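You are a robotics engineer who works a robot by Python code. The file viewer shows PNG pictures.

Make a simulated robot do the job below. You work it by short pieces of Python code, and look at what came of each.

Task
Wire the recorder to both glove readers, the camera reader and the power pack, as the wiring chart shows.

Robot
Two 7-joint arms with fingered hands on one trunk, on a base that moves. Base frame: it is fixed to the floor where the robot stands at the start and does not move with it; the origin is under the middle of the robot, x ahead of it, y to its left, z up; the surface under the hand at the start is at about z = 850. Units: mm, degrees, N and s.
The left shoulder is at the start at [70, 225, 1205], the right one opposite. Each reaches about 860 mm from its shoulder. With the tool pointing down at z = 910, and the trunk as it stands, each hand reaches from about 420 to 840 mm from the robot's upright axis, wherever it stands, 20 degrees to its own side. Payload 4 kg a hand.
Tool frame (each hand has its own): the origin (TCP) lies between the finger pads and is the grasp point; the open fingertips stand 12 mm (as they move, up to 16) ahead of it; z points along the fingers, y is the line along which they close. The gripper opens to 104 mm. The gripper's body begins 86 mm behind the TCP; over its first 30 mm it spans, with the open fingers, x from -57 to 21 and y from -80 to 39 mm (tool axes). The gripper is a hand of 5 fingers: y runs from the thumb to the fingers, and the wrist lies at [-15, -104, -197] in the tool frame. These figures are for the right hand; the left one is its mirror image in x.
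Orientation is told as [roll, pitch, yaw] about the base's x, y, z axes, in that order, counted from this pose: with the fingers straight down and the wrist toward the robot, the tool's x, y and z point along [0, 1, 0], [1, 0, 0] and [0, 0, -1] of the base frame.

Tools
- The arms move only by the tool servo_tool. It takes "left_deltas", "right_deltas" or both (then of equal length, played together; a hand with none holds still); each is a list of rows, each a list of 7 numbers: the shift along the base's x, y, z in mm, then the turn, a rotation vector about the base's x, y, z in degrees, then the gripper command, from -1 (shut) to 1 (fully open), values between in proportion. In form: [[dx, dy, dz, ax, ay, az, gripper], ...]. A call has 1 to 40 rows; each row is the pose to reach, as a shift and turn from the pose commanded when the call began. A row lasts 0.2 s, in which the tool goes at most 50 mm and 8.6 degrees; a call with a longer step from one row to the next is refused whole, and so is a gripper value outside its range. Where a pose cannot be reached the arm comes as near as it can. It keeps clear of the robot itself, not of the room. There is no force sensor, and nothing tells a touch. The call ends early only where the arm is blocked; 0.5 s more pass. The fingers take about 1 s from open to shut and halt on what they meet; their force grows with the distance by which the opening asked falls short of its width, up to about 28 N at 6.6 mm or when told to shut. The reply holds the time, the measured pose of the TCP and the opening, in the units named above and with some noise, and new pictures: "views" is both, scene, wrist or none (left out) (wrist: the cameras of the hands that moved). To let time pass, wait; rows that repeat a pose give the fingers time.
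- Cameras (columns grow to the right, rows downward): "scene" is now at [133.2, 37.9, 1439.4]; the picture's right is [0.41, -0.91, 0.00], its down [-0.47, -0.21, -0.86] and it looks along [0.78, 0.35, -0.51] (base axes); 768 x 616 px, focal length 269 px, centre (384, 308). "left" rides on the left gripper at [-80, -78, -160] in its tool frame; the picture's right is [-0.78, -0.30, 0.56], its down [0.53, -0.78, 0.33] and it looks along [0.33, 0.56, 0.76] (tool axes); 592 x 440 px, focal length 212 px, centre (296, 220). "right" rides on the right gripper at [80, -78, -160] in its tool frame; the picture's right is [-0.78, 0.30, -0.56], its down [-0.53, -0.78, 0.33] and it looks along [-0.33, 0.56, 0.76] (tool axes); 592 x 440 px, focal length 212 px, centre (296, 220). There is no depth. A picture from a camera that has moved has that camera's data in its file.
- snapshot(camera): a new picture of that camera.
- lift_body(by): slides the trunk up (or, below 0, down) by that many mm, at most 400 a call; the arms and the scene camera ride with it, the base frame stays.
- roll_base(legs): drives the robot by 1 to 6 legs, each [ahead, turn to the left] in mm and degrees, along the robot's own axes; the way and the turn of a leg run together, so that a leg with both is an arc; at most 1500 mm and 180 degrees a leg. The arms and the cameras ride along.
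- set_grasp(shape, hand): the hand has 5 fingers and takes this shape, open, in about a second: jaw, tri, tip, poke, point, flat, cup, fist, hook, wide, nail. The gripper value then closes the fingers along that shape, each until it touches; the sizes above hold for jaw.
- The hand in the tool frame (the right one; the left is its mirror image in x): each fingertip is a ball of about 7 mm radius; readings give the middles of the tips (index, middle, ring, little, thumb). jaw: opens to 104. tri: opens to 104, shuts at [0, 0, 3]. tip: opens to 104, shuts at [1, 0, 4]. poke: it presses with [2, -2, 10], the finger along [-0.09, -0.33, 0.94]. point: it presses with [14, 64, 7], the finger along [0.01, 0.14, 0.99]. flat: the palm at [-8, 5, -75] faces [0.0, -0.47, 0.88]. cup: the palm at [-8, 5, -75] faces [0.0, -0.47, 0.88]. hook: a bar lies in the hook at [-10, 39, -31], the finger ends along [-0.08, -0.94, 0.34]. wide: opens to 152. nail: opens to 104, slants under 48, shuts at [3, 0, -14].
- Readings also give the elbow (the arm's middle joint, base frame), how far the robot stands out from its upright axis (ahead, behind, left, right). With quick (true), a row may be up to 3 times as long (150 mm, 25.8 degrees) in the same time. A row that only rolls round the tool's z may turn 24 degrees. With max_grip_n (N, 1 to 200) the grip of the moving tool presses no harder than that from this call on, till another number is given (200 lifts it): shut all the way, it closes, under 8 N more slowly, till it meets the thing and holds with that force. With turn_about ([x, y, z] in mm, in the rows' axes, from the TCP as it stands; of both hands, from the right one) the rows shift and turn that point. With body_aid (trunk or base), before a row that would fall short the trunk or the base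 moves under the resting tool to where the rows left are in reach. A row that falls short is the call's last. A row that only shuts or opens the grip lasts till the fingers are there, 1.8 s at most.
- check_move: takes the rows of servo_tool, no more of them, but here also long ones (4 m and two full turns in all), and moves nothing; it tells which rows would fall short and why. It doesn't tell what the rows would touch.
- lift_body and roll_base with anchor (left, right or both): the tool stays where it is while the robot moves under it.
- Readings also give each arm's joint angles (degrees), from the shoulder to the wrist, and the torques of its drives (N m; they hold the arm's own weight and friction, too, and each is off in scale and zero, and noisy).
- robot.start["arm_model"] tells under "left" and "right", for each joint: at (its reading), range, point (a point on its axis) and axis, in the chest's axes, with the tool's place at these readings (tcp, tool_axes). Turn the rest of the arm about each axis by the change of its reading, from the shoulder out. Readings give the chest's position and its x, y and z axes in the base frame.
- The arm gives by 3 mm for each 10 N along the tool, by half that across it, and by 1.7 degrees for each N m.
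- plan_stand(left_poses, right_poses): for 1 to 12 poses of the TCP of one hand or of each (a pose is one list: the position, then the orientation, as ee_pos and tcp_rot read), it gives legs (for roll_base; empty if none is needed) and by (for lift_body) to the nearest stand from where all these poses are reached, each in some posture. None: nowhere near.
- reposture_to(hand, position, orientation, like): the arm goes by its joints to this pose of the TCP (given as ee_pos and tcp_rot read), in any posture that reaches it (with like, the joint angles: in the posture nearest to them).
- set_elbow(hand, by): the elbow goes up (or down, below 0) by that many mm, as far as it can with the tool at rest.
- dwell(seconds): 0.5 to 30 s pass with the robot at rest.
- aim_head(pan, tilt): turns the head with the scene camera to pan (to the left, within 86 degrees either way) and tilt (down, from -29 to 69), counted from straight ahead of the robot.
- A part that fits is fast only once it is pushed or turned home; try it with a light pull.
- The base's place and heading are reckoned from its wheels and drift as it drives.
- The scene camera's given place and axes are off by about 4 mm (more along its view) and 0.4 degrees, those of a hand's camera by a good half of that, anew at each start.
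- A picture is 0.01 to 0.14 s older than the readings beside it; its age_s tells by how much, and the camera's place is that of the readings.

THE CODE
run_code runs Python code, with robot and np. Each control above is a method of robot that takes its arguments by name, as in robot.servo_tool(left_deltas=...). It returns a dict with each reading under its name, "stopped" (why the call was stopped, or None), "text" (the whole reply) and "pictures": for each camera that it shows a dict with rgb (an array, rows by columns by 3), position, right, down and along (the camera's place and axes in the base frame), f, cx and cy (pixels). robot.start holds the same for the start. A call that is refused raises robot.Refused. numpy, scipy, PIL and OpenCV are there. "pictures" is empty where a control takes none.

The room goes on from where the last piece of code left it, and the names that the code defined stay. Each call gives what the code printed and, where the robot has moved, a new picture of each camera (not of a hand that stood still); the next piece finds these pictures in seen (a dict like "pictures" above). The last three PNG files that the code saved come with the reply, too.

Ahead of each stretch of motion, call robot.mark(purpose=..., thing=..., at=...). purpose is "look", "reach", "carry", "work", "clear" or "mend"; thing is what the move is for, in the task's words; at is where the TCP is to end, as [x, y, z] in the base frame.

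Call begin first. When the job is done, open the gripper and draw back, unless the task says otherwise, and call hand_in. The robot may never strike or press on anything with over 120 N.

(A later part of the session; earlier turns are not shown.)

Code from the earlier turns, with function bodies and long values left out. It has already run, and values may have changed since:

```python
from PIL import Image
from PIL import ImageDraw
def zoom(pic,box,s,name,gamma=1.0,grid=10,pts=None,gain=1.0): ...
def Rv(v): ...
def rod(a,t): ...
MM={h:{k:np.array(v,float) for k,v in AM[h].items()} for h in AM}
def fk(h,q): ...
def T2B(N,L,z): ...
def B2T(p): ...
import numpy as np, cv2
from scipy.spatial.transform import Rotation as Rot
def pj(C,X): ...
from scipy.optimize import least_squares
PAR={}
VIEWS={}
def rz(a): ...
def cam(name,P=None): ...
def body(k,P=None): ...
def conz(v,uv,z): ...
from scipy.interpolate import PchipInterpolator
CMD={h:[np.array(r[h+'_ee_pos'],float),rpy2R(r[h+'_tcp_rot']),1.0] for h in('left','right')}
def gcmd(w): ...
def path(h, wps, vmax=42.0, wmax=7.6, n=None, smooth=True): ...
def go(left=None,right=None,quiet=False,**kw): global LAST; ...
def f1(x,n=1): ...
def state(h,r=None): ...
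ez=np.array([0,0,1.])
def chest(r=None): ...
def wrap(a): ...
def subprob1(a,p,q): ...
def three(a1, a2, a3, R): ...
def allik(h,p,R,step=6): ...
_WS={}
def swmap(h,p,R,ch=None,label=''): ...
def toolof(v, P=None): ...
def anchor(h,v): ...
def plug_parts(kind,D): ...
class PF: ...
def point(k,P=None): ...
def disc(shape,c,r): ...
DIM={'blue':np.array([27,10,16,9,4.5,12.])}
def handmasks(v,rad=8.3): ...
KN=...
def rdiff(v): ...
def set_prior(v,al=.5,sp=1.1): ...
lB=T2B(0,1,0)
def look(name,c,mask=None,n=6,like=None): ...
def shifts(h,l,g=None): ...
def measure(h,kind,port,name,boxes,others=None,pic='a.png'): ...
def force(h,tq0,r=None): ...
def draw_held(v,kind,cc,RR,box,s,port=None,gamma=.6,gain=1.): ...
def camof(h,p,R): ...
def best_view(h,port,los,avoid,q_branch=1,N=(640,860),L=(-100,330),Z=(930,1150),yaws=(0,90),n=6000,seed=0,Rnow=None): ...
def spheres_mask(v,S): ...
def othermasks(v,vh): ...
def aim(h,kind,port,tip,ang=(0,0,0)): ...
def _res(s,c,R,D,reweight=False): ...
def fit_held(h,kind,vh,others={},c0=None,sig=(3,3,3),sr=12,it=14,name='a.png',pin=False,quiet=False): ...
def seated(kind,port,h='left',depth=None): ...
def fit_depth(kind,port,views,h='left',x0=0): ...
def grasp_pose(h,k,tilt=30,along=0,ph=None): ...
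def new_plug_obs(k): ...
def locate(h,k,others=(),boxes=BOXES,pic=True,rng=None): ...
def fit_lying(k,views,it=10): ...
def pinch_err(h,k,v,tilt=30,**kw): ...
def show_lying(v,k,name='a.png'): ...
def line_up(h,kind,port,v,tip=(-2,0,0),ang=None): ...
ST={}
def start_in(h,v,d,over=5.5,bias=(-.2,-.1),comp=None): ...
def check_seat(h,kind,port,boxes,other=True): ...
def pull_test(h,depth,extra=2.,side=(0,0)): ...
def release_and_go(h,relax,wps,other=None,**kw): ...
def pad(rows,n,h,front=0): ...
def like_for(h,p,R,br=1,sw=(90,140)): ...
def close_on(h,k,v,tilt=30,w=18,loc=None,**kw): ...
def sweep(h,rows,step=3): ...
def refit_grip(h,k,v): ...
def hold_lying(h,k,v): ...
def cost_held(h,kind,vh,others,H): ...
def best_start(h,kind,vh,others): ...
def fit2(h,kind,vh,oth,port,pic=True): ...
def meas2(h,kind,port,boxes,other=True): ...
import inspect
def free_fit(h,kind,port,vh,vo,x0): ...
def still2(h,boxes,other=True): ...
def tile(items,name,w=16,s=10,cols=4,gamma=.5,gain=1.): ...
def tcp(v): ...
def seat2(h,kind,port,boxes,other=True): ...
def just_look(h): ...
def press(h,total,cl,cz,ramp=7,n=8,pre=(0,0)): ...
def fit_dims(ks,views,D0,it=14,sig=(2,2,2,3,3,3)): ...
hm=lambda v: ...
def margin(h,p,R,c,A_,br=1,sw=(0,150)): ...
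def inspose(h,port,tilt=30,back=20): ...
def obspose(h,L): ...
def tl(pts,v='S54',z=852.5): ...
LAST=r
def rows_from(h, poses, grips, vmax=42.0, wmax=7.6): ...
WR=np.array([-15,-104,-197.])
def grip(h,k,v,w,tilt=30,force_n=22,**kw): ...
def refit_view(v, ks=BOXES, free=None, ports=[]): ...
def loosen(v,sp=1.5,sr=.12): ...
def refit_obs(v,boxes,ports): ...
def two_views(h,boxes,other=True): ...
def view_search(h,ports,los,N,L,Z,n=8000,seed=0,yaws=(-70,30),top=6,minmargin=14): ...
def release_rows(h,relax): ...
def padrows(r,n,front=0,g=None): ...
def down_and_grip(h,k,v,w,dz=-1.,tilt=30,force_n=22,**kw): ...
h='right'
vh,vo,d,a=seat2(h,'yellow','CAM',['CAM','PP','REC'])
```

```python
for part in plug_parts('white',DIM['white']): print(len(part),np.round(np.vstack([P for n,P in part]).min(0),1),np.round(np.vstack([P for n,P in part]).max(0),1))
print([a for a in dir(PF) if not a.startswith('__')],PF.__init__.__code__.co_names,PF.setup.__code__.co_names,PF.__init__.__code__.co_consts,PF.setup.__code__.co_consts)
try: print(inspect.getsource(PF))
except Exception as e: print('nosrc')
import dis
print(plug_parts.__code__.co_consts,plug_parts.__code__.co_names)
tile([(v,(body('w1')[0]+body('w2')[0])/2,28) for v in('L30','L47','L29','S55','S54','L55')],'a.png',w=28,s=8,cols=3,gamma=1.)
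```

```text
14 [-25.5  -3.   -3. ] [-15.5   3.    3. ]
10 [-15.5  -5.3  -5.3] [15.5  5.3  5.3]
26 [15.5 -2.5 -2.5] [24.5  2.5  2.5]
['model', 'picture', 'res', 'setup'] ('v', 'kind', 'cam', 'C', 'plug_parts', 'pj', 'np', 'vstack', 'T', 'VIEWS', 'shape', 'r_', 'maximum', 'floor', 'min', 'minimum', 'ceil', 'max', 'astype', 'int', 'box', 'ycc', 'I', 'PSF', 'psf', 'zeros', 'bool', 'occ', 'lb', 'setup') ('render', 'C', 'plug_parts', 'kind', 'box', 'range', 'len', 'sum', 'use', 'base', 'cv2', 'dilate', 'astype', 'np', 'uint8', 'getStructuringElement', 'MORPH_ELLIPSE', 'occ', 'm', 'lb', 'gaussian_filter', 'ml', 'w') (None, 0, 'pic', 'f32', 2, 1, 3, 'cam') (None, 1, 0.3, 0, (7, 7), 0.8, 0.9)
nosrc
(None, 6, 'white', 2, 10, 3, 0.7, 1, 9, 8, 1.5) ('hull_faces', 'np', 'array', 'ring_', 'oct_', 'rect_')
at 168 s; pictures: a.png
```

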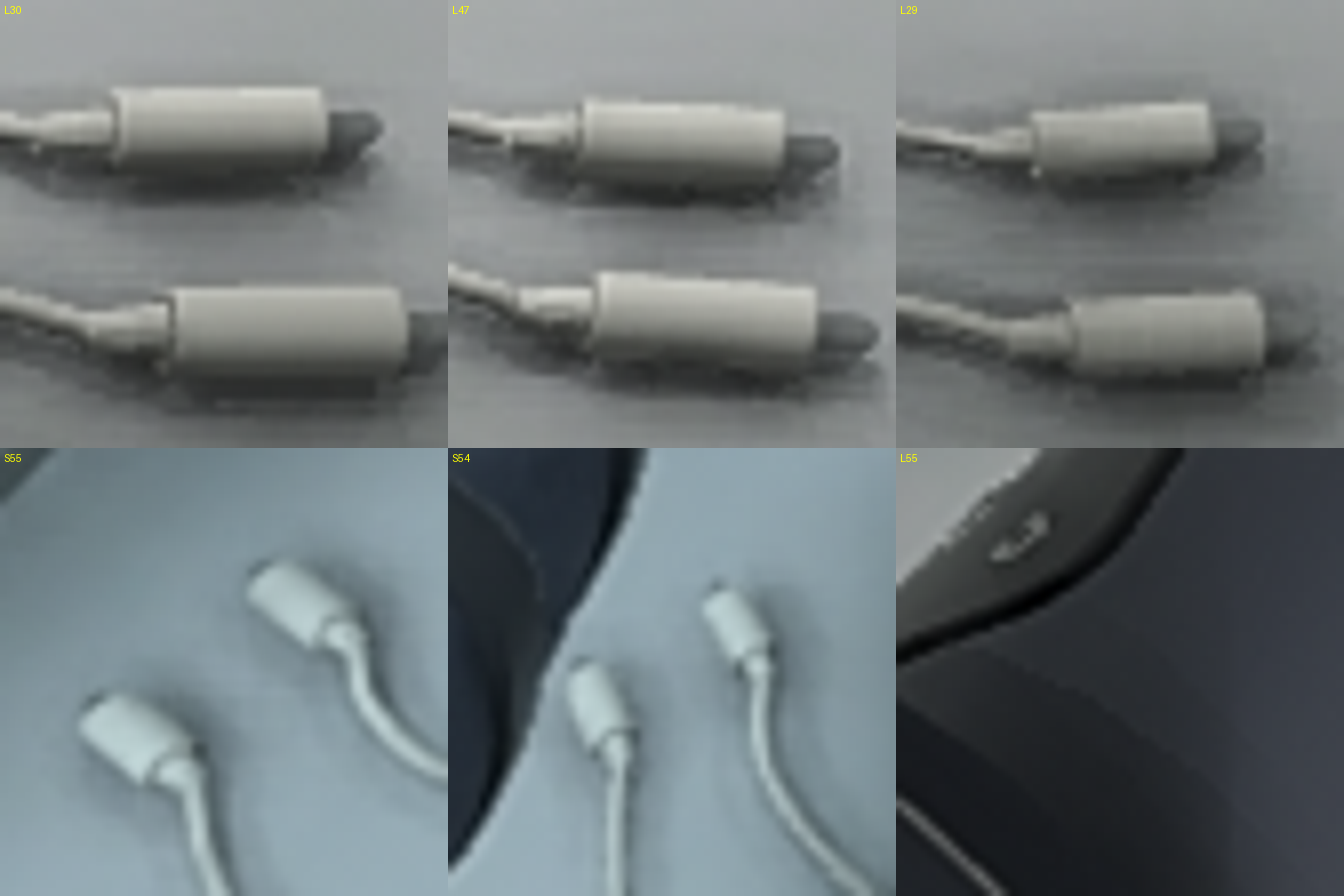

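```python
from scipy.ndimage import map_coordinates,gaussian_filter
def cyl_lines(v,c,ax,D,parts=('body','tip','front','rear')):
    # outline samples of the round plug: list of (tag, 3D point, 2D outward normal)
    C=cam(v);o=C[1]-c;o=o-ax*(o@ax);dist=np.linalg.norm(o);o/=dist;s=np.cross(ax,o);out=[]
    Lb,r,Lt,rt=D[0],D[1]/2,D[3],D[4]/2
    for tag,rr,xs in(('body',r,np.linspace(-Lb/2+1.8,Lb/2-1.8,14)),('tip',rt,np.linspace(Lb/2+2.2,Lb/2+Lt-2,4))):
        if tag not in parts: continue
        sn=rr/dist;cs=np.sqrt(1-sn*sn)
        for sg in(1,-1):
            n=sg*s*cs+o*sn
            for x in xs: out.append((tag+('+' if sg>0 else '-'),c+ax*x+n*rr,n))
    for tag,x,sg,angs in(('front',Lb/2,1,(-55,-35,-15,15,35,55)),('rear',-Lb/2,-1,(-55,-35,35,55))):
        if tag not in parts: continue
        sees=(C[1]-(c+ax*x))@ax*sg>0     # end face seen: the outline is its far rim
        for a in np.radians(angs):
            n=o*np.cos(a)*(-1 if sees else 1)+s*np.sin(a);out.append((tag,c+ax*(x-sg*.15)+n*(r-.2),ax*sg))
    return out
def cyl_obs(v,c,ax,D,mask=None,rng=2.,thr=5,parts=('body','tip','front','rear'),skip=()):
    Y=VIEWS[v].get('Yl')
    if Y is None: Y=VIEWS[v]['Yl']=gaussian_filter((VIEWS[v]['pic']['f32']/255.)@[.3,.55,.15]*255,.35)
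    C=cam(v);obs=[]
    for i,(tag,X,n) in enumerate(cyl_lines(v,c,ax,D,parts)):
        if tag in skip: continue
        u=pj(C,np.array([X,X+n*.3,X+ax*.3]))[0];
        if tag[:2] in('bo','ti'): t=u[2]-u[0];t/=np.linalg.norm(t);nn=np.array([-t[1],t[0]]);nn*=np.sign(nn@(u[1]-u[0]))
        else: nn=u[1]-u[0];nn/=np.linalg.norm(nn);t=np.array([-nn[1],nn[0]])
        if not(3<u[0][0]<Y.shape[1]-3 and 3<u[0][1]<Y.shape[0]-3): continue
        if mask is not None and any(mask[int(q[1]),int(q[0])] for q in(u[0],u[0]+nn*1.5,u[0]-nn*1.5)): continue
        ss=np.arange(-rng-.5,rng+.51,.1);pr=np.mean([map_coordinates(Y,(u[0]+ss[:,None]*nn+k*t-.5).T[::-1],order=3,mode='nearest') for k in(-.5,0,.5)],0)
        g=np.abs(pr[10:]-pr[:-10]);sm=ss[5:-5];k=np.argmax(g*np.exp(-sm**2/(2*(rng*.9)**2)))
        while 0<k<len(g)-1 and max(g[k-1],g[k+1])>g[k]: k+=1 if g[k+1]>g[k-1] else -1
        if g[k]<thr or k in(0,len(g)-1): continue
        obs.append((i,tag,u[0]+sm[k]*nn,nn,min(g[k]/15,1.)))
    return obs
def cyl_res(v,c,ax,D,obs,parts):
    Ls=cyl_lines(v,c,ax,D,parts);U=pj(cam(v),np.array([Ls[o[0]][1] for o in obs]))[0]
    return np.array([(u-o[2])@o[3]*o[4] for u,o in zip(U,obs)])
def cyl_draw(v,c,ax,D,box,s,obs=(),port=None,gamma=.8):
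    im=zoom(VIEWS[v]['pic'],box,s,None,gamma);d=ImageDraw.Draw(im);C=cam(v);T=lambda P:[((p[0]-box[0])*s,(p[1]-box[1])*s) for p in pj(C,np.array(P))[0]]
    o=C[1]-c;o=o-ax*(o@ax);o/=np.linalg.norm(o);sd=np.cross(ax,o);ring=lambda X,r,a=o,b=sd:[X+r*(a*np.cos(t)+b*np.sin(t)) for t in np.linspace(0,2*np.pi,33)]
    for x0,x1,r in((-D[0]/2,D[0]/2,D[1]/2),(D[0]/2,D[0]/2+D[3]-1.2,D[4]/2)):
        for x in(x0,x1): d.line(T(ring(c+ax*x,r)),fill=(0,255,0))
        for sg in(1,-1): d.line(T([c+ax*x0+sg*sd*r,c+ax*x1+sg*sd*r]),fill=(0,255,0))
    d.line(T(ring(c+ax*(D[0]/2+D[3]),D[4]/2-1.1)),fill=(0,255,0))
    if port: d.line(T(ring(point(port),2.65,lB,ez)),fill=(255,0,0))
    for o_ in obs: x,y=(o_[2]-box[:2])*s;d.ellipse([x-2,y-2,x+2,y+2],fill=(255,0,255))
    return im
def fit_white_lying(items,D,freeD=False,parts=('body','tip','front','rear'),rngs=(3,2,1.5,1.2)):
    # items: {plug:[(view,mask)]}
    ks=list(items);z0=PAR['table'][0];x=np.r_[D[[0,1,3]],np.concatenate([PAR['p_'+k] for k in ks])];x0=x.copy()
    def un(x,i):
        q=x[3+3*i:6+3*i];DD=np.array([x[0],x[1],x[1],x[2],D[4],D[5]]);return np.array([q[0],q[1],z0+x[1]/2]),rz(q[2])[:,0],DD
    for rg in rngs:
        O=[(i,v,cyl_obs(v,*un(x,i),m,rg,parts=parts)) for i,k in enumerate(ks) for v,m in items[k]]
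        f=lambda x:np.r_[np.concatenate([cyl_res(v,*un(x,i),o,parts) for i,v,o in O if o])/.3,(x[:3]-x0[:3])/(3 if freeD else .001),(x[3:]-x0[3:])/20]
        r=least_squares(f,x,loss='cauchy',f_scale=1.5);x=r.x
    print('D',f1(x[:3],2),'median px',round(np.median(np.abs(r.fun))*.3,2))
    for i,k in enumerate(ks): print(k,'T',f1(B2T(un(x,i)[0]),2),'yaw',round(x[5+3*i],1),'moved',f1(x[3+3*i:6+3*i]-x0[3+3*i:6+3*i],2));PAR['p_'+k][:]=x[3+3*i:6+3*i]
    ims=[]
    for i,v,o in O:
        c,ax,DD=un(x,i);u=pj(cam(v),np.array([c+ax*4,c+ax*26]))[0];w=int(max(np.linalg.norm(u[1]-u[0])*1.15,14));m=u[0].astype(int);bx=np.array([m[0]-w,m[1]-int(w*.7),m[0]+w,m[1]+int(w*.7)])
        ims.append(cyl_draw(v,c,ax,DD,bx,330/w,o))
    W=Image.new('RGB',(1320,465*((len(ims)+1)//2)))
    for i,im in enumerate(ims): W.paste(im,(660*(i%2),465*(i//2)))
    W.save('a.png');return un(x,0)[2]
DW=fit_white_lying({k:[(v,None) for v in('L30','L47','S55')] for k in('w1','w2')},np.array([28,12,12,8,5,5.]),True)
```

```text
D [26.90, 11.58, 8.33] median px 0.22
w1 T [659.78, 540.92, 855.79] yaw 80.2 moved [1.10, 2.11, -0.01]
w2 T [623.22, 555.12, 855.79] yaw 78.8 moved [0.65, 1.90, -0.23]
at 168 s; pictures: a.png
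```

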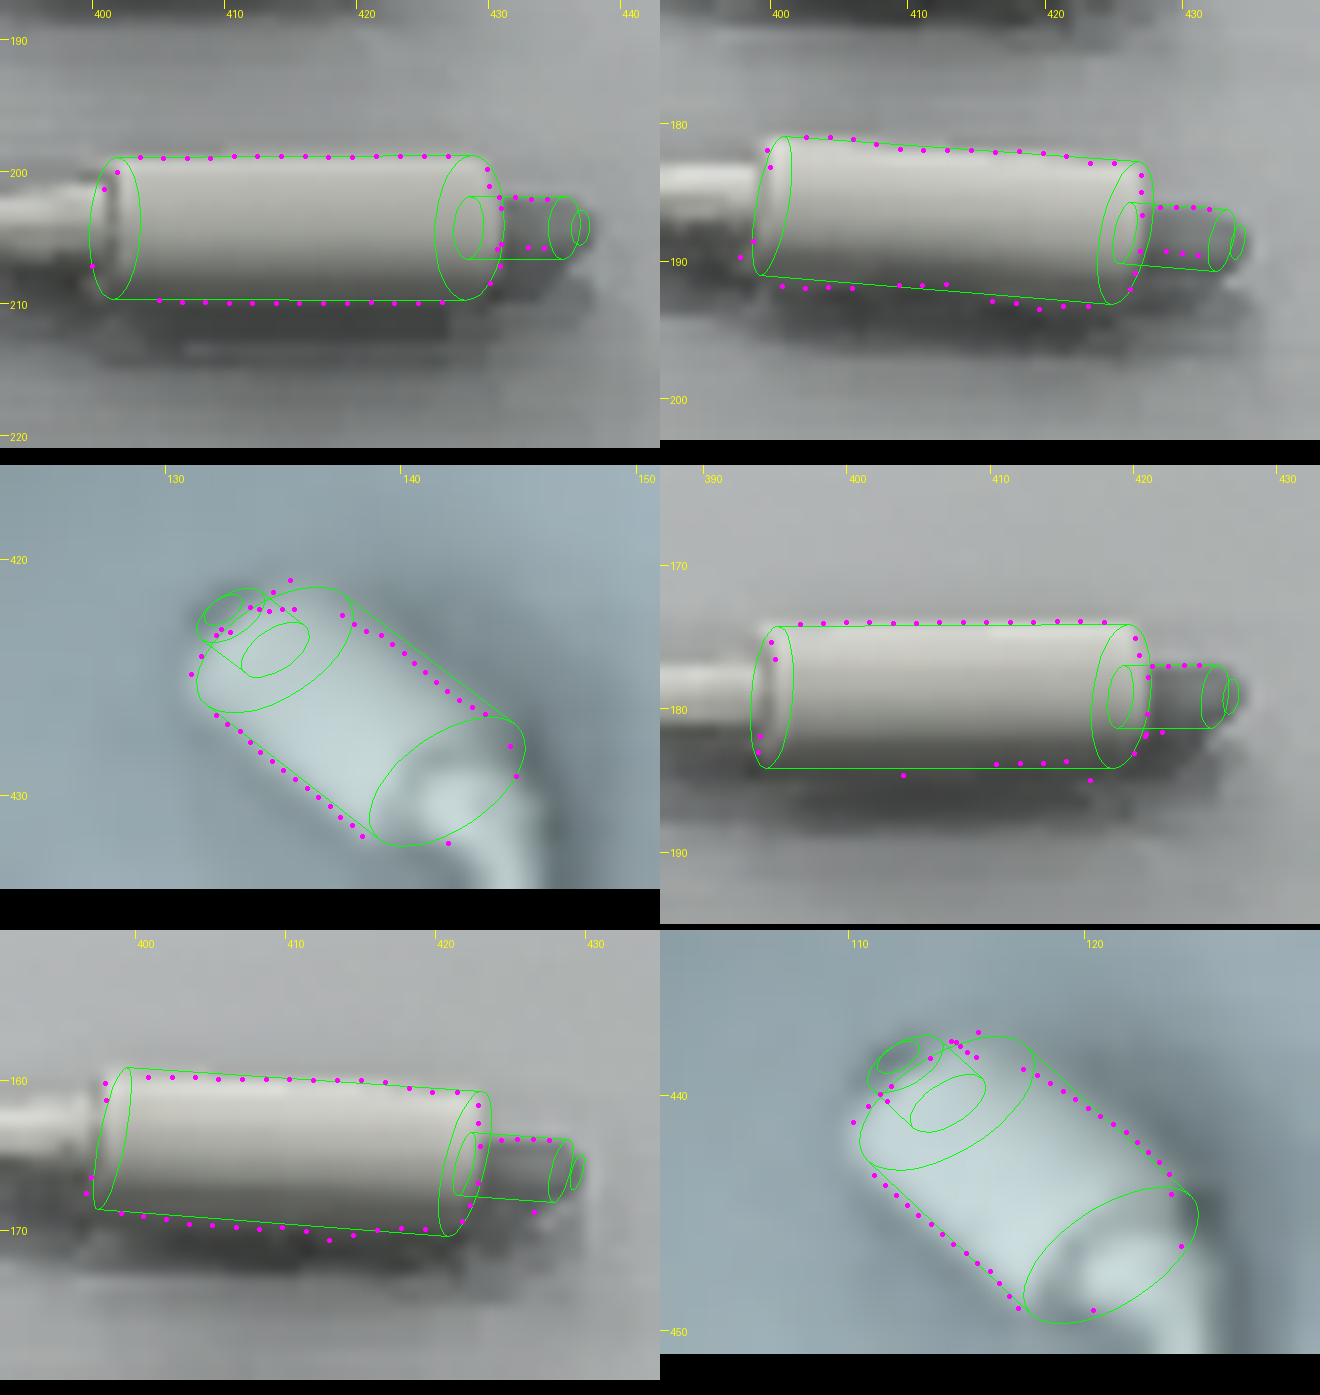

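```python
DW=np.array([27,11.8,11.8,9.,5.,5.]);DIM['white']=DW
for k,uv,uv2 in(('w1',(350.5,426.2),(342,427)),('w2',(338.3,451.8),(329,453))):
    X=conz('S75',np.array(uv),855.9);Y_=conz('S75',np.array(uv2),855.9);PAR['p_'+k][:]=[X[0],X[1],np.degrees(np.arctan2(*(Y_-X)[1::-1]))]
fit_white_lying({k:[('S75',None)] for k in('w1','w2')},DW,rngs=(1.5,1.2,1.))
def spheres(h,p,R,elbow=None):
    sx=np.array([1,1,1] if h=='left' else [-1,1,1])
    K=np.array([[0,0,0],[0,-25,-30],[0,25,-30],[20,10,-65],[15,-25,-100],[15,-60,-145],[15,-104,-197],[-80,-78,-160],[-40,-85,-170]],float)*sx
    S=[(p+R@k,r) for k,r in zip(K,[26,22,24,42,48,48,52,28,22])]
    if elbow is not None: w=S[6][0];S+=[(w+(elbow-w)*t,45+12*t) for t in(.25,.5,.75,1)]
    return S
def gap(Sa,Sb): return min(np.linalg.norm(a-b)-ra-rb for a,ra in Sa for b,rb in Sb)
SL=spheres('left',CMD['left'][0],CMD['left'][1],np.array(LAST['left_elbow']))
ch,A=chest()
for k in('w2','w1'):
    pg,Rg=grasp_pose('right',k,30,along=-4.5,ph=7.);swmap('right',pg,Rg,label=k);print('  gap to left',round(gap(spheres('right',pg,Rg),SL)),round(gap(spheres('right',pg+50*ez,Rg),SL)))
for k in('PP','pow'):
    pi,Ri=inspose('right',k);swmap('right',pi,Ri,label=k);print('  gap to left',round(gap(spheres('right',pi,Ri),SL)))
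```

```text
D [27.00, 11.80, 9.00] median px 0.28
w1 T [703.26, 89.81, 855.89] yaw 111.6 moved [-0.90, -0.32, -0.96]
w2 T [650.98, 104.45, 855.89] yaw 112.2 moved [0.03, 0.29, -1.83]
w2 | q6- [[-30, 120]] best 12@-24 q[-20, -11, -29, 132, -11, -69, 30]
  gap to left 149 110
w1 | q6- [[-24, 126]] best 16@-12 q[-11, -6, -23, 128, -3, -72, 32]
  gap to left 105 80
PP | q6+ [[-6, 126]] best 53@108 q[-9, 84, -21, 91, -36, 34, -87] | q6- [[-6, 114]] best 53@66 q[-13, 55, 15, 91, 99, -60, 115]
  gap to left 210
pow | q6+ [[-36, 120]] best 39@30 q[2, 27, 10, 105, -117, 73, -45] | q6- [[-42, 114]] best 37@24 q[3, 23, 14, 105, 60, -78, 132]
  gap to left 87
at 168 s; pictures: a.png
```

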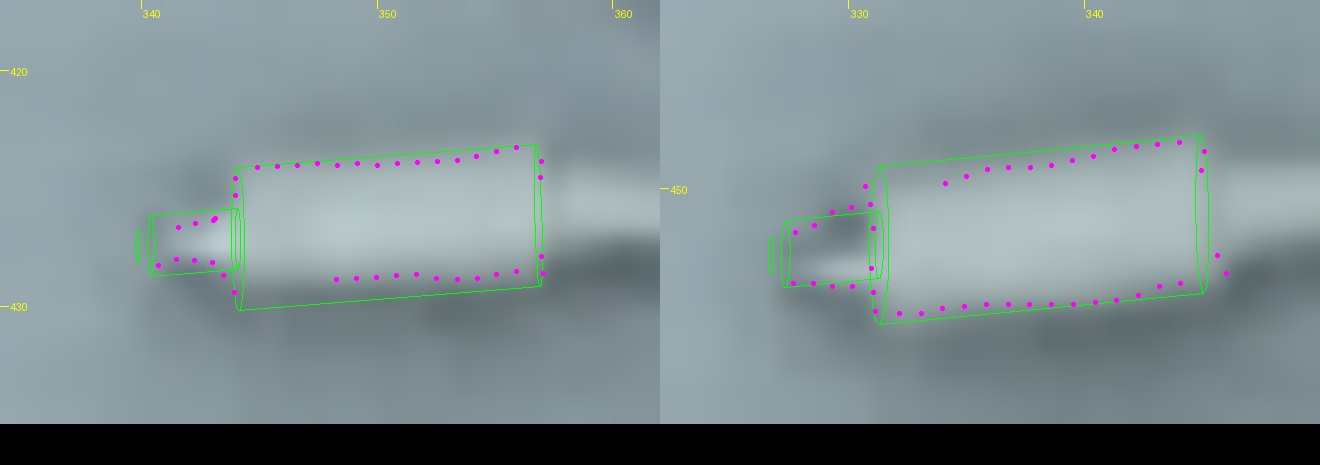

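```python
h='right'
pg,Rg=grasp_pose('right','w2',30,along=-4.5,ph=7.);ph_=pg+70*ez
for x in allik(h,A.T@(ph_-ch),A.T@Rg,12):
    if x[1][5]<0 and x[1][1]<100 and x[0]>=24: print(x[0],f1(x[1],0),round(x[2]),'elbow',f1(B2T(ch+A@x[3]),0))
def fkT(h,q):
    x,Rx,pts,ax=fk(h,q);return ch+A@x,A@Rx,ch+A@pts[3]
p_,R_,e_=fkT(h,LAST['right_joint angles']);print('fk check',f1(B2T(p_)),f1(Rot.from_matrix(R_@CMD[h][1].T).as_rotvec(degrees=True)),f1(B2T(e_)),f1(B2T(np.array(LAST['right_elbow']))))
pl=T2B(850,-485,945);Rl=CMD[h][1]
qa=min([x for x in allik(h,A.T@(pl-ch),A.T@Rl,3) if x[1][5]>0],key=lambda x:np.abs(x[1]-LAST['right_joint angles']).sum())[1];print(f1(qa,0))
qb=like_for(h,ph_,Rg,-1,(72,84))
for s in np.linspace(0,1,11):
    p_,R_,e_=fkT(h,qa+(qb-qa)*s);S=spheres(h,p_,R_,e_)
    print(round(s,1),f1(B2T(p_),0),'wrist',f1(B2T(S[6][0]),0),'cam',f1(B2T(S[7][0]),0),'elbow',f1(B2T(e_),0),'gap L',round(gap(S,SL)))
```

```text
24 [14, 16, -53, 139, -3, -92, 73] 5 elbow [542, -276, 895]
36 [24, 22, -61, 139, 1, -92, 85] 5 elbow [593, -294, 923]
48 [35, 27, -70, 139, 5, -92, 96] 5 elbow [641, -304, 959]
60 [47, 30, -81, 139, 8, -90, 108] 5 elbow [683, -306, 1004]
72 [60, 30, -92, 139, 11, -88, 119] 5 elbow [717, -300, 1053]
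84 [72, 29, -104, 139, 14, -86, 130] 5 elbow [743, -285, 1107]
96 [84, 25, -114, 139, 16, -83, 142] 5 elbow [758, -262, 1162]
108 [94, 20, -123, 139, 18, -79, 153] 5 elbow [762, -233, 1215]
120 [103, 14, -130, 139, 19, -76, 164] 5 elbow [756, -199, 1265]
156 [125, -11, -146, 139, 17, -65, -161] 1 elbow [675, -79, 1374]
fk check [907.9, -457.9, 891.0] [-0.3, 0.3, 0.2] [567.9, -527.0, 1185.6] [568.2, -527.1, 1184.6]
[80, 100, -110, 71, -21, 63, -108]
like [60, 30, -92, 139, 11, -88, 119] margin 5 elbow [717, -300, 1053]
0.0 [850, -485, 945] wrist [745, -646, 1059] cam [847, -659, 1034] elbow [486, -552, 1203] gap L 353
0.1 [919, -418, 933] wrist [794, -567, 1042] cam [884, -598, 997] elbow [525, -543, 1196] gap L 300
0.2 [964, -345, 920] wrist [823, -481, 1026] cam [893, -522, 959] elbow [561, -530, 1187] gap L 229
0.3 [984, -269, 906] wrist [833, -394, 1013] cam [876, -430, 924] elbow [595, -512, 1175] gap L 154
0.4 [978, -192, 892] wrist [825, -310, 1005] cam [838, -328, 902] elbow [626, -491, 1161] gap L 88
0.5 [949, -119, 880] wrist [802, -232, 1003] cam [785, -222, 900] elbow [652, -465, 1145] gap L 23
0.6 [902, -51, 873] wrist [765, -164, 1008] cam [726, -122, 919] elbow [675, -437, 1127] gap L -24
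0.7 [842, 8, 874] wrist [719, -109, 1019] cam [671, -38, 957] elbow [693, -406, 1109] gap L -3
0.8 [775, 54, 885] wrist [667, -68, 1037] cam [625, 23, 1006] elbow [706, -372, 1090] gap L 44
0.9 [710, 85, 904] wrist [614, -43, 1060] cam [591, 60, 1057] elbow [714, -336, 1071] gap L 78
1.0 [652, 98, 930] wrist [563, -32, 1088] cam [569, 71, 1104] elbow [717, -300, 1053] gap L 81
at 168 s; pictures: none, as the robot has not moved
```

```python
def arm4(h,W,sw,qref):
    m=MM[h];Ax=m['axis']/np.linalg.norm(m['axis'],axis=1)[:,None];S=m['point'][1];E=m['point'][3];W0=m['point'][5];W=A.T@(W-ch);d=np.linalg.norm(W-S)
    qs=np.linspace(2,144,285);ds=np.linalg.norm(_WS[h]-S,axis=1);k=np.argmax(ds)
    q4=np.interp(-d,-ds[k:],qs[k:]);R4=rod(Ax[3],np.radians(q4-m['at'][3]));w=R4@(W0-E)+E-S;u=(W-S)/d;w/=np.linalg.norm(w)
    ax=np.cross(w,u);Rb=rod(ax/np.linalg.norm(ax),np.arctan2(np.linalg.norm(ax),w@u));dn=-ez+u*u[2];dn/=np.linalg.norm(dn);f0=subprob1(u,Rb@(E-S),dn)
    Rs=rod(u,f0+(1 if h=='left' else -1)*np.radians(sw))@Rb
    return min([wrap(m['at'][:4]+np.r_[a,q4-m['at'][3]]) for a in three(Ax[0],Ax[1],Ax[2],Rs)],key=lambda q:np.abs(q-qref[:4]).sum())
def sol_at(h,p,R,br,sw):
    return min([x for x in allik(h,A.T@(p-ch),A.T@R,3) if np.sign(x[1][5])==br and x[1][1]<100],key=lambda x:abs(x[0]-sw))
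h='right';ph_=pg+24*ez
rr=release_rows(h,(3,0,0));pr=CMD[h][0]+rr[-1,:3];Rr=CMD[h][1]
o=[x for x in allik(h,A.T@(pr-ch),A.T@Rr,3) if x[1][5]>0];sa=min(o,key=lambda x:np.abs(x[1]-LAST['right_joint angles']).sum());print(sa[0],f1(sa[1],0))
sb=sol_at(h,ph_,Rg,-1,84);print(sb[0],f1(sb[1],0))
Wa=pr+Rr@WR;Wb=ph_+Rg@WR
Wp=PchipInterpolator([0,.15,.55,.9,1],np.array([Wa,T2B(720,-610,1075),T2B(660,-280,1095),T2B(575,-50,1085),Wb]))
poses=[];q=sa[1].copy();mg=[]
for s in np.linspace(0,1,200):
    u=np.clip((s-.05)/.87,0,1);u=u*u*(3-2*u)*.4+.6*u
    q=np.r_[arm4(h,Wp(s),sa[0]+(sb[0]-sa[0])*u,q),sa[1][4:]+(sb[1][4:]-sa[1][4:])*u];p_,R_,e_=fkT(h,q);poses.append((p_,R_));S=spheres(h,p_,R_,e_);mg.append(gap(S,SL))
    if round(s*199)%16==0 or s==1: print(round(s,2),f1(q,0),'TCP',f1(B2T(p_),0),'cam',f1(B2T(S[7][0]),0),'gap L',round(mg[-1]),'low',round(((KN*[-1,1,1])@R_.T+p_)[:,2].min()-850))
print(min(mg),f1(poses[0][0]-pr),f1(poses[-1][0]-ph_))
```

```text
132 [90, 85, -136, 56, -3, 64, -119]
84 [68, 29, -109, 135, 6, -82, 132]
0.0 [90, 85, -135, 56, -3, 64, -119] TCP [894, -486, 899] cam [891, -660, 988] gap L 368 low 11
0.08 [28, 99, -71, 74, -2, 61, -113] TCP [853, -464, 948] cam [848, -644, 1023] gap L 331 low 59
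0.16 [45, 107, -85, 87, -2, 50, -95] TCP [850, -460, 972] cam [804, -641, 1029] gap L 325 low 83
0.24 [54, 111, -90, 100, -1, 37, -73] TCP [853, -438, 981] cam [762, -607, 1014] gap L 299 low 94
0.32 [58, 112, -92, 113, -0, 23, -49] TCP [851, -384, 985] cam [723, -531, 997] gap L 230 low 108
0.4 [61, 109, -92, 125, 1, 8, -22] TCP [842, -309, 983] cam [686, -425, 988] gap L 149 low 121
0.48 [62, 101, -90, 135, 2, -8, 6] TCP [823, -225, 974] cam [649, -311, 994] gap L 71 low 122
0.56 [10, 91, -38, 141, 3, -25, 33] TCP [794, -151, 964] cam [616, -212, 1018] gap L 18 low 116
0.64 [-108, 103, 79, 144, 4, -40, 60] TCP [756, -76, 954] cam [593, -125, 1048] gap L -3 low 107
0.72 [-107, 120, 77, 144, 4, -54, 85] TCP [718, 1, 946] cam [579, -47, 1075] gap L 32 low 99
0.8 [-107, 135, 76, 143, 5, -67, 107] TCP [682, 60, 950] cam [566, 10, 1099] gap L 73 low 101
0.88 [-108, 145, 77, 141, 6, -78, 126] TCP [673, 95, 949] cam [573, 48, 1111] gap L 61 low 99
0.96 [-111, 150, 74, 137, 6, -82, 132] TCP [660, 103, 913] cam [573, 67, 1083] gap L 68 low 61
1.0 [-112, 151, 71, 135, 6, -82, 132] TCP [653, 98, 884] cam [569, 72, 1058] gap L 77 low 31
-2.851126376306034 [-0.1, 0.2, -0.6] [0.6, 0.3, -0.4]
at 168 s; pictures: none, as the robot has not moved
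```

```python
h='right';ch0,A=chest();UP=110;ch=ch0+UP*ez
SLu=[(a+UP*ez,r) for a,r in SL]
pr=CMD[h][0]+rr[-1,:3]+T2B(-8,-10,8)+UP*ez
o=[x for x in allik(h,A.T@(pr-ch),A.T@Rr,3) if x[1][5]>0];sa=min(o,key=lambda x:np.abs(x[1]-LAST['right_joint angles']).sum());print(sa[0],f1(sa[1],0))
def swing(h,pa,Ra,sa,pb,Rb_,sb,mid,Sother,show=True):
    Wa=pa+Ra@WR;Wb=pb+Rb_@WR
    Wp=PchipInterpolator([0]+[m[0] for m in mid]+[1],np.array([Wa]+[m[1] for m in mid]+[Wb]))
    poses=[];q=sa[1].copy();mg=[]
    for s in np.linspace(0,1,200):
        u=np.clip(s/.92,0,1);u=u*u*(3-2*u)*.4+.6*u
        q=np.r_[arm4(h,Wp(s),sa[0]+(sb[0]-sa[0])*u,q),sa[1][4:]+(sb[1][4:]-sa[1][4:])*u];p_,R_,e_=fkT(h,q);poses.append([p_,R_]);S=spheres(h,p_,R_,e_);mg.append(gap(S,Sother))
        if show and(round(s*199)%16==0 or s==1): print(round(s,2),f1(q,0),'TCP',f1(B2T(p_),0),'cam',f1(B2T(S[7][0]),0),'elbow',f1(B2T(e_),0),'gap',round(mg[-1]),'low',round(((KN*[-1,1,1])@R_.T+p_)[:,2].min()-850))
    ea,eb=pa-poses[0][0],pb-poses[-1][0];ra=Rot.from_matrix(Ra@poses[0][1].T).as_rotvec(degrees=True);rb=Rot.from_matrix(Rb_@poses[-1][1].T).as_rotvec(degrees=True)
    for s,P_ in zip(np.linspace(0,1,200),poses): P_[0]=P_[0]+ea*(1-s)+eb*s;P_[1]=Rv(ra*(1-s)+rb*s)@P_[1]
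    print('min gap',round(min(mg)));return poses
sb=sol_at(h,ph_,Rg,-1,84);print(sb[0],f1(sb[1],0))
poses=swing(h,pr,Rr,sa,ph_,Rg,sb,[(.5,T2B(655,-290,1120)),(.9,T2B(572,-45,1085))],SLu)
for k in('w1',):
    swmap('right',*grasp_pose('right',k,30,along=-4.5,ph=7.),ch=(ch,A),label=k)
for k in('PP','pow'): swmap('right',*inspose('right',k),ch=(ch,A),label=k)
swmap('left',CMD['left'][0],CMD['left'][1],ch=(ch,A));swmap('left',*obspose('left',160),ch=(ch,A))
```

```text
129 [86, 88, -128, 56, -6, 65, -117]
84 [58, 27, -117, 119, -9, -72, 138]
0.0 [85, 88, -127, 56, -6, 65, -117] TCP [886, -496, 1017] cam [883, -670, 1106] elbow [550, -535, 1298] gap 374 low 129
0.08 [45, 95, -86, 77, -6, 57, -102] TCP [860, -422, 1029] cam [853, -609, 1086] elbow [518, -545, 1320] gap 297 low 139
0.16 [59, 98, -99, 93, -7, 47, -82] TCP [846, -362, 1031] cam [816, -553, 1062] elbow [497, -550, 1325] gap 238 low 144
0.24 [71, 100, -109, 106, -7, 34, -60] TCP [836, -311, 1027] cam [769, -494, 1039] elbow [486, -552, 1319] gap 190 low 148
0.32 [86, 100, -124, 116, -7, 21, -35] TCP [823, -263, 1017] cam [714, -425, 1023] elbow [484, -552, 1305] gap 141 low 153
0.4 [110, 98, -149, 124, -7, 7, -9] TCP [802, -215, 1003] cam [658, -346, 1020] elbow [495, -549, 1284] gap 97 low 149
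0.48 [155, 97, 164, 130, -8, -7, 18] TCP [773, -163, 987] cam [612, -262, 1035] elbow [519, -541, 1261] gap 68 low 137
0.56 [-154, 102, 111, 134, -8, -21, 44] TCP [735, -104, 972] cam [579, -180, 1062] elbow [562, -521, 1238] gap 63 low 124
0.64 [-128, 114, 82, 136, -8, -35, 70] TCP [692, -38, 960] cam [559, -104, 1086] elbow [624, -478, 1217] gap 90 low 112
0.72 [-119, 128, 70, 134, -8, -48, 94] TCP [662, 24, 952] cam [551, -35, 1102] elbow [680, -413, 1200] gap 120 low 103
0.8 [-117, 140, 67, 131, -8, -59, 114] TCP [652, 73, 948] cam [555, 21, 1109] elbow [710, -351, 1184] gap 123 low 98
0.88 [-118, 148, 66, 127, -9, -68, 132] TCP [657, 100, 942] cam [569, 55, 1110] elbow [717, -312, 1169] gap 119 low 91
0.96 [-121, 152, 64, 122, -9, -72, 138] TCP [656, 103, 908] cam [571, 68, 1081] elbow [714, -291, 1153] gap 120 low 56
1.0 [-122, 153, 63, 119, -9, -72, 138] TCP [653, 99, 884] cam [569, 72, 1058] elbow [711, -285, 1145] gap 124 low 31
min gap 61
w1 | q6- [[-30, 120]] best 32@6 q[-9, 10, -32, 112, -4, -51, 51]
PP | q6+ [[-30, 144]] best 69@102 q[6, 68, -37, 75, -38, 36, -97] | q6- [[-60, 114], [138, 144]] best 60@66 q[-6, 48, 3, 75, 102, -55, 99]
pow | q6+ [[-36, 126]] best 54@48 q[0, 35, -6, 90, -107, 49, -56] | q6- [[-48, 108], [120, 138]] best 50@36 q[0, 27, 3, 90, 67, -58, 121]
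 | q6+ [[36, 144]] best 22@78 q[72, -1, -90, 85, -136, 63, -110] | q6- [[12, 144]] best 22@78 q[72, -1, -90, 85, 44, -63, 70]
 | q6+ [[48, 138]] best 12@102 q[86, 32, -111, 109, -152, 52, -100] | q6- [[-18, 138]] best 35@30 q[28, 15, -38, 109, 14, -76, 18]
at 168 s; pictures: none, as the robot has not moved
```

```python
h='right'
rr=release_rows(h,(3,0,0));last=rr[-1].copy();last[:3]+=T2B(-8,-10,8);rr=np.vstack([rr,last])
robot.mark(purpose='clear',thing='yellow plug in the camera reader',at=(CMD[h][0]+rr[-1,:3]+110*ez).tolist())
go(right=rr)
z0=LAST['chest position'][2];r=robot.lift_body(by=110);LAST=r;print(r['stopped'],r['chest position'])
for s in('left','right'): CMD[s][0]=CMD[s][0]+110*ez;state(s)
ch,A=chest()
o=[x for x in allik(h,A.T@(CMD[h][0]-ch),A.T@CMD[h][1],3) if x[1][5]>0];sa=min(o,key=lambda x:np.abs(x[1]-LAST['right_joint angles']).sum());print(sa[0],f1(sa[1],0))
SL=spheres('left',CMD['left'][0],CMD['left'][1],np.array(LAST['left_elbow']))
sb=sol_at(h,ph_,Rg,-1,72)
poses=swing(h,CMD[h][0],CMD[h][1],sa,ph_,Rg,sb,[(.5,T2B(670,-290,1075)),(.9,T2B(575,-45,1075))],SL)
rows=rows_from(h,poses,np.full(200,gcmd(22)));print(len(rows));r=robot.check_move(right_deltas=rows.tolist());print(r['text'])
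```

```text
right t 170.7 pos [966.9, -306.8, 907.9] T [887.1, -492.0, 907.9] rot [26.2, 86.2, -79.5] dev(T) [1.2, 4.3, 0.3] [-0.2, 0.3, 0.3] gap 25.7
   q [84.0, 87.3, -125.9, 56.0, -7.0, 65.4, -116.8] tq [5.88, 2.1, 4.9, -1.9, 0.93, 0.48, -0.09] tips [-0.2, 19.3, 4.2] [-0.2, -20.1, 3.4] chest z 1203.8
None [303.6, 31.5, 1313.3]
left t 172.5 pos [828.5, 80.1, 1114.6] T [828.0, -85.3, 1114.6] rot [-10.8, 1.2, 0.1] dev(T) [-2.0, -0.3, -0.4] [0.2, 0.2, 0.1] gap 23.1
   q [99.0, -1.0, -100.6, 89.1, -112.5, 56.5, -102.5] tq [21.06, 1.95, 7.74, -0.95, -0.48, -0.15, 0.04] tips [0.3, 18.3, 4.1] [0.5, -18.4, 2.9] chest z 1313.3
right t 172.5 pos [968.7, -307.4, 1017.7] T [888.8, -492.9, 1017.7] rot [25.9, 86.2, -79.7] dev(T) [2.8, 3.4, 0.1] [-0.2, 0.3, 0.4] gap 25.7
   q [80.0, 87.2, -121.9, 55.9, -7.3, 65.4, -116.7] tq [6.7, 4.25, 5.16, -1.27, 0.76, 0.52, 0.0] tips [-0.2, 19.3, 4.2] [-0.2, -20.1, 3.4] chest z 1313.3
129 [88, 88, -131, 56, -6, 65, -117]
0.0 [87, 88, -129, 56, -6, 65, -117] TCP [886, -496, 1017] cam [883, -670, 1106] elbow [550, -536, 1299] gap 374 low 129
0.08 [61, 93, -102, 75, -7, 57, -102] TCP [866, -422, 1017] cam [858, -609, 1073] elbow [523, -545, 1308] gap 301 low 127
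0.16 [88, 96, -127, 89, -7, 47, -84] TCP [857, -362, 1010] cam [825, -553, 1038] elbow [507, -549, 1301] gap 246 low 122
0.24 [111, 98, -149, 100, -7, 35, -62] TCP [851, -311, 998] cam [781, -493, 1005] elbow [497, -550, 1285] gap 202 low 118
0.32 [131, 100, -170, 109, -8, 22, -38] TCP [842, -264, 981] cam [729, -424, 981] elbow [494, -547, 1262] gap 151 low 116
0.4 [150, 103, 171, 116, -8, 8, -13] TCP [825, -219, 962] cam [676, -344, 974] elbow [499, -541, 1236] gap 111 low 109
0.48 [168, 106, 151, 122, -9, -6, 12] TCP [799, -170, 945] cam [632, -260, 988] elbow [514, -531, 1211] gap 84 low 95
0.56 [-172, 110, 128, 126, -9, -20, 38] TCP [764, -112, 933] cam [600, -177, 1015] elbow [544, -512, 1189] gap 75 low 85
0.64 [-151, 117, 103, 129, -9, -34, 62] TCP [722, -46, 924] cam [579, -100, 1044] elbow [592, -478, 1170] gap 95 low 76
0.72 [-137, 128, 87, 128, -10, -46, 84] TCP [688, 17, 921] cam [567, -32, 1066] elbow [642, -426, 1153] gap 121 low 72
0.8 [-132, 138, 80, 127, -10, -57, 105] TCP [671, 67, 924] cam [567, 23, 1083] elbow [672, -373, 1138] gap 141 low 74
0.88 [-131, 145, 79, 125, -10, -67, 121] TCP [666, 96, 929] cam [575, 55, 1096] elbow [682, -337, 1125] gap 145 low 77
0.96 [-132, 149, 76, 122, -11, -70, 127] TCP [658, 102, 905] cam [573, 68, 1078] elbow [681, -318, 1115] gap 145 low 53
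1.0 [-132, 150, 75, 119, -11, -70, 127] TCP [653, 98, 884] cam [569, 72, 1058] elbow [679, -312, 1110] gap 148 low 31
min gap 75
35
every row is in reach
right fingertips at the last pose, as now bent (base frame): [[638.0, 238.0, 882.0], [627.0, 199.0, 921.0], [631.0, 180.0, 920.0], [634.0, 167.0, 920.0], [602.0, 223.0, 881.0]]
at 173 s; pictures: scene, right, left
```

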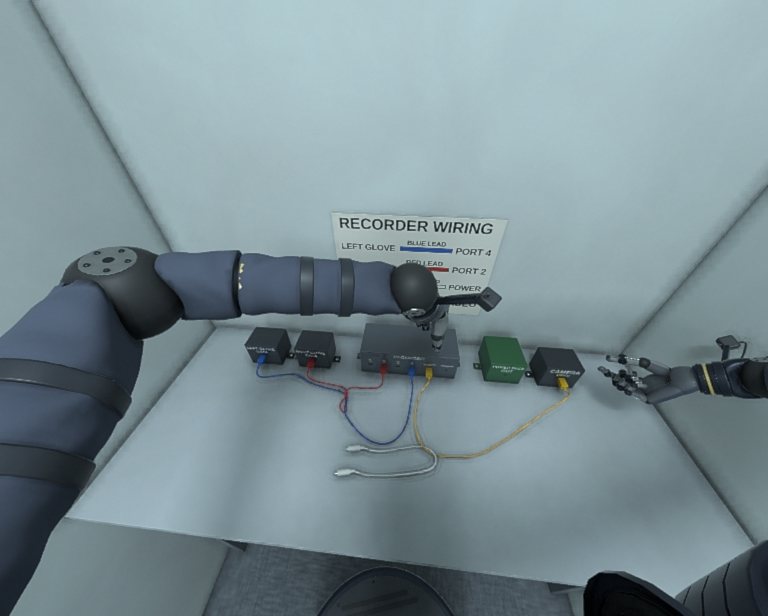

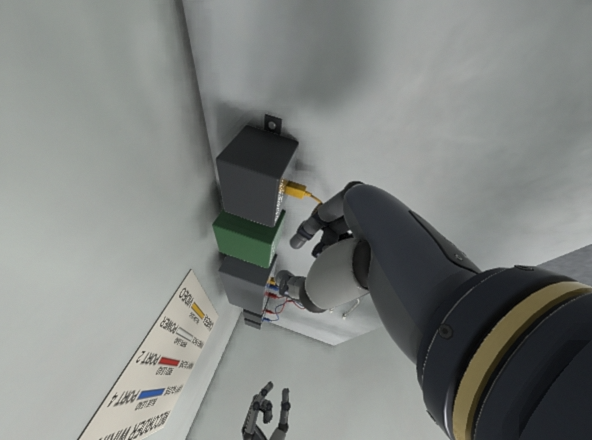

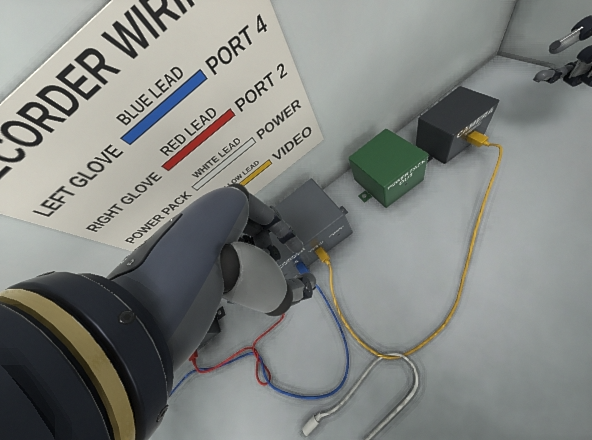

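```python
h='right'
robot.mark(purpose='reach',thing='white lead, first plug',at=pg.tolist())
go(right=rows);print(B2T(np.array(LAST['right_elbow'])))
def hmask(v):
    V=VIEWS[v];hh=V['cam'];p,R=toolof(v);occ=handmasks(v)[0]
    return occ|disc((440,592),pj(cam(v),p+R@V['tips'][0])[0],8.5)
v=locate(h,'w2')
fit_white_lying({'w2':[(v,hmask(v))]},DW);pinch_err(h,'w2',v,30,along=-4.5,ph=7.)
```

```text
right t 182.9 pos [622.1, 229.8, 883.5] T [655.3, 102.2, 883.5] rot [29.7, -3.2, 22.1] dev(T) [2.9, 3.9, -0.6] [-0.3, -0.3, -0.2] gap 22.9
   q [-9.5, 12.5, -42.1, 118.7, -12.9, -56.9, 61.7] tq [3.73, -1.43, 0.72, 8.4, -0.12, 0.87, -0.09] tips [-0.6, 18.4, 3.5] [-0.1, -19.5, 3.2] chest z 1313.9
[ 412.1 -290.7  989.7]
n 189 median 0.13 >3: 0 step 0.0
v_R76 -0.07 0.01 -0.05 -0.49 -0.24 -0.92 +- 0.02 0.05 0.04 0.25 0.36 0.42
 true-cmd [1.97, 3.49, 0.30]
D [27.00, 11.80, 9.00] median px 0.28
w2 T [650.36, 103.55, 855.89] yaw 112.8 moved [-0.43, -1.00, 0.52]
 pinch error along, across, up [3.78, -3.38, 24.29] turn [-0.2, 0.4, -0.9]
at 183 s; pictures: scene, right, a.png
```

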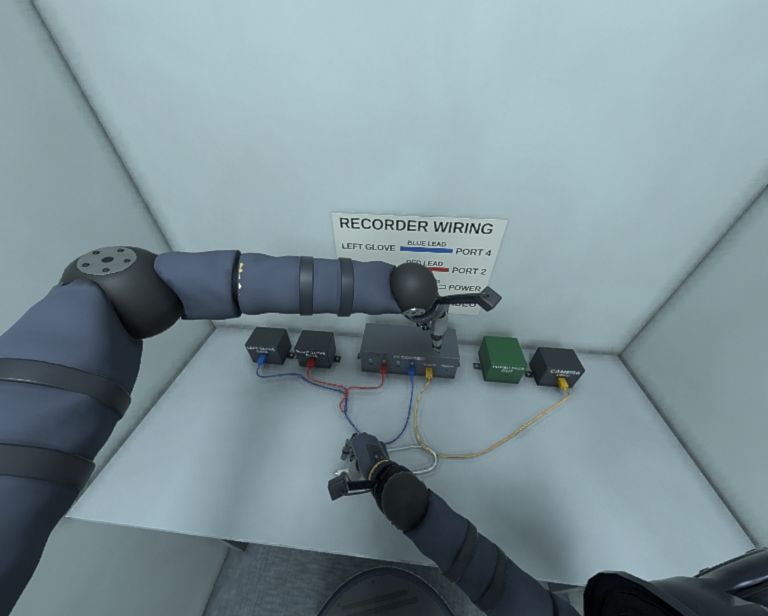

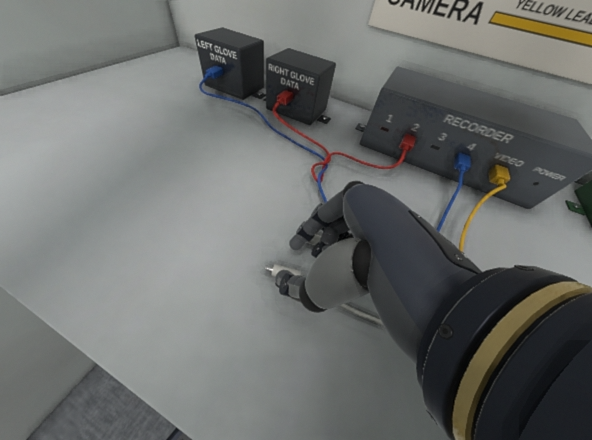

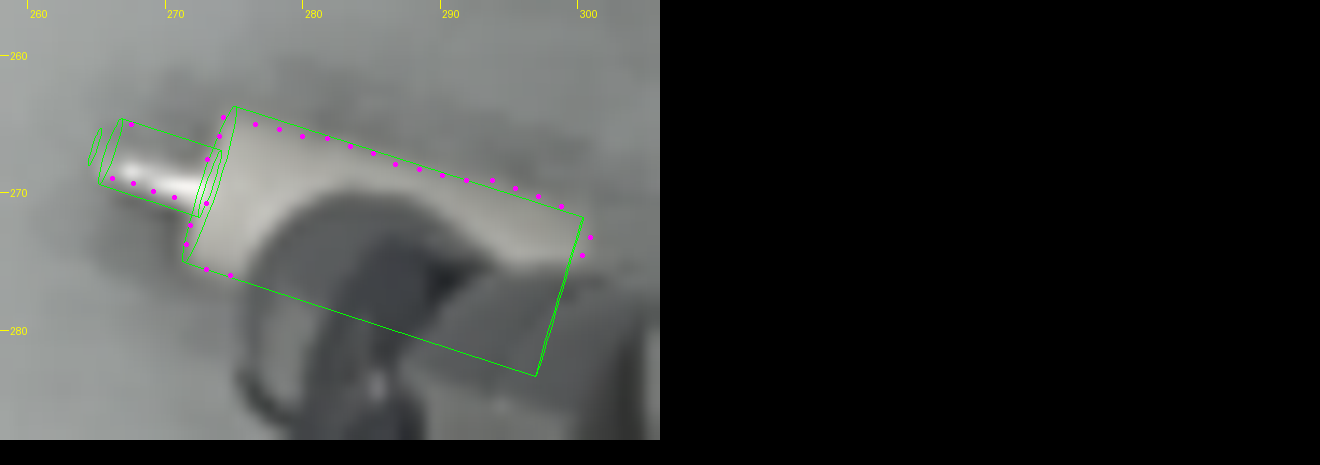

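```python
h='right';anchor(h,v)
pg,Rg=grasp_pose(h,'w2',30,along=-4.0,ph=7.3)
go(right=path(h,[(pg+10*ez,Rg,gcmd(21)),(pg,Rg,None)],vmax=8))
v=locate(h,'w2')
fit_white_lying({'w2':[(v,hmask(v))]},DW,rngs=(1.5,1.2,1.));pinch_err(h,'w2',v,30,along=-4.0,ph=7.)
p,R=toolof(v);print('ball heights',f1((VIEWS[v]['tips'][[0,4]]@R.T+p)[:,2]-850,2))
```

```text
anchor shift [1.97, 3.49, 0.30] [-0.33, -0.22, -0.38]
right t 184.4 pos [620.6, 223.7, 863.6] T [652.6, 96.5, 863.6] rot [29.7, -3.1, 23.1] dev(T) [0.9, -1.4, 3.2] [-0.3, -0.2, 0.3] gap 23.6
   q [-10.4, 13.9, -41.8, 115.8, -12.1, -52.2, 61.8] tq [2.79, -0.36, 0.5, 6.1, -0.08, 0.28, -0.2] tips [-0.6, 18.4, 3.5] [0.8, -17.7, 3.2] chest z 1314.1
n 177 median 0.16 >3: 0 step 0.0
v_R77 -0.02 0.04 -0.00 0.18 -0.84 0.68 +- 0.03 0.06 0.04 0.27 0.37 0.42
 true-cmd [-0.25, -1.31, 2.83]
D [27.00, 11.80, 9.00] median px 0.17
w2 T [650.66, 103.79, 855.89] yaw 111.7 moved [0.25, 0.29, -1.07]
 pinch error along, across, up [-1.43, 0.75, 3.12] turn [-0.1, 0.2, 1.2]
ball heights [10.92, 9.92]
at 184 s; pictures: scene, right, a.png
```

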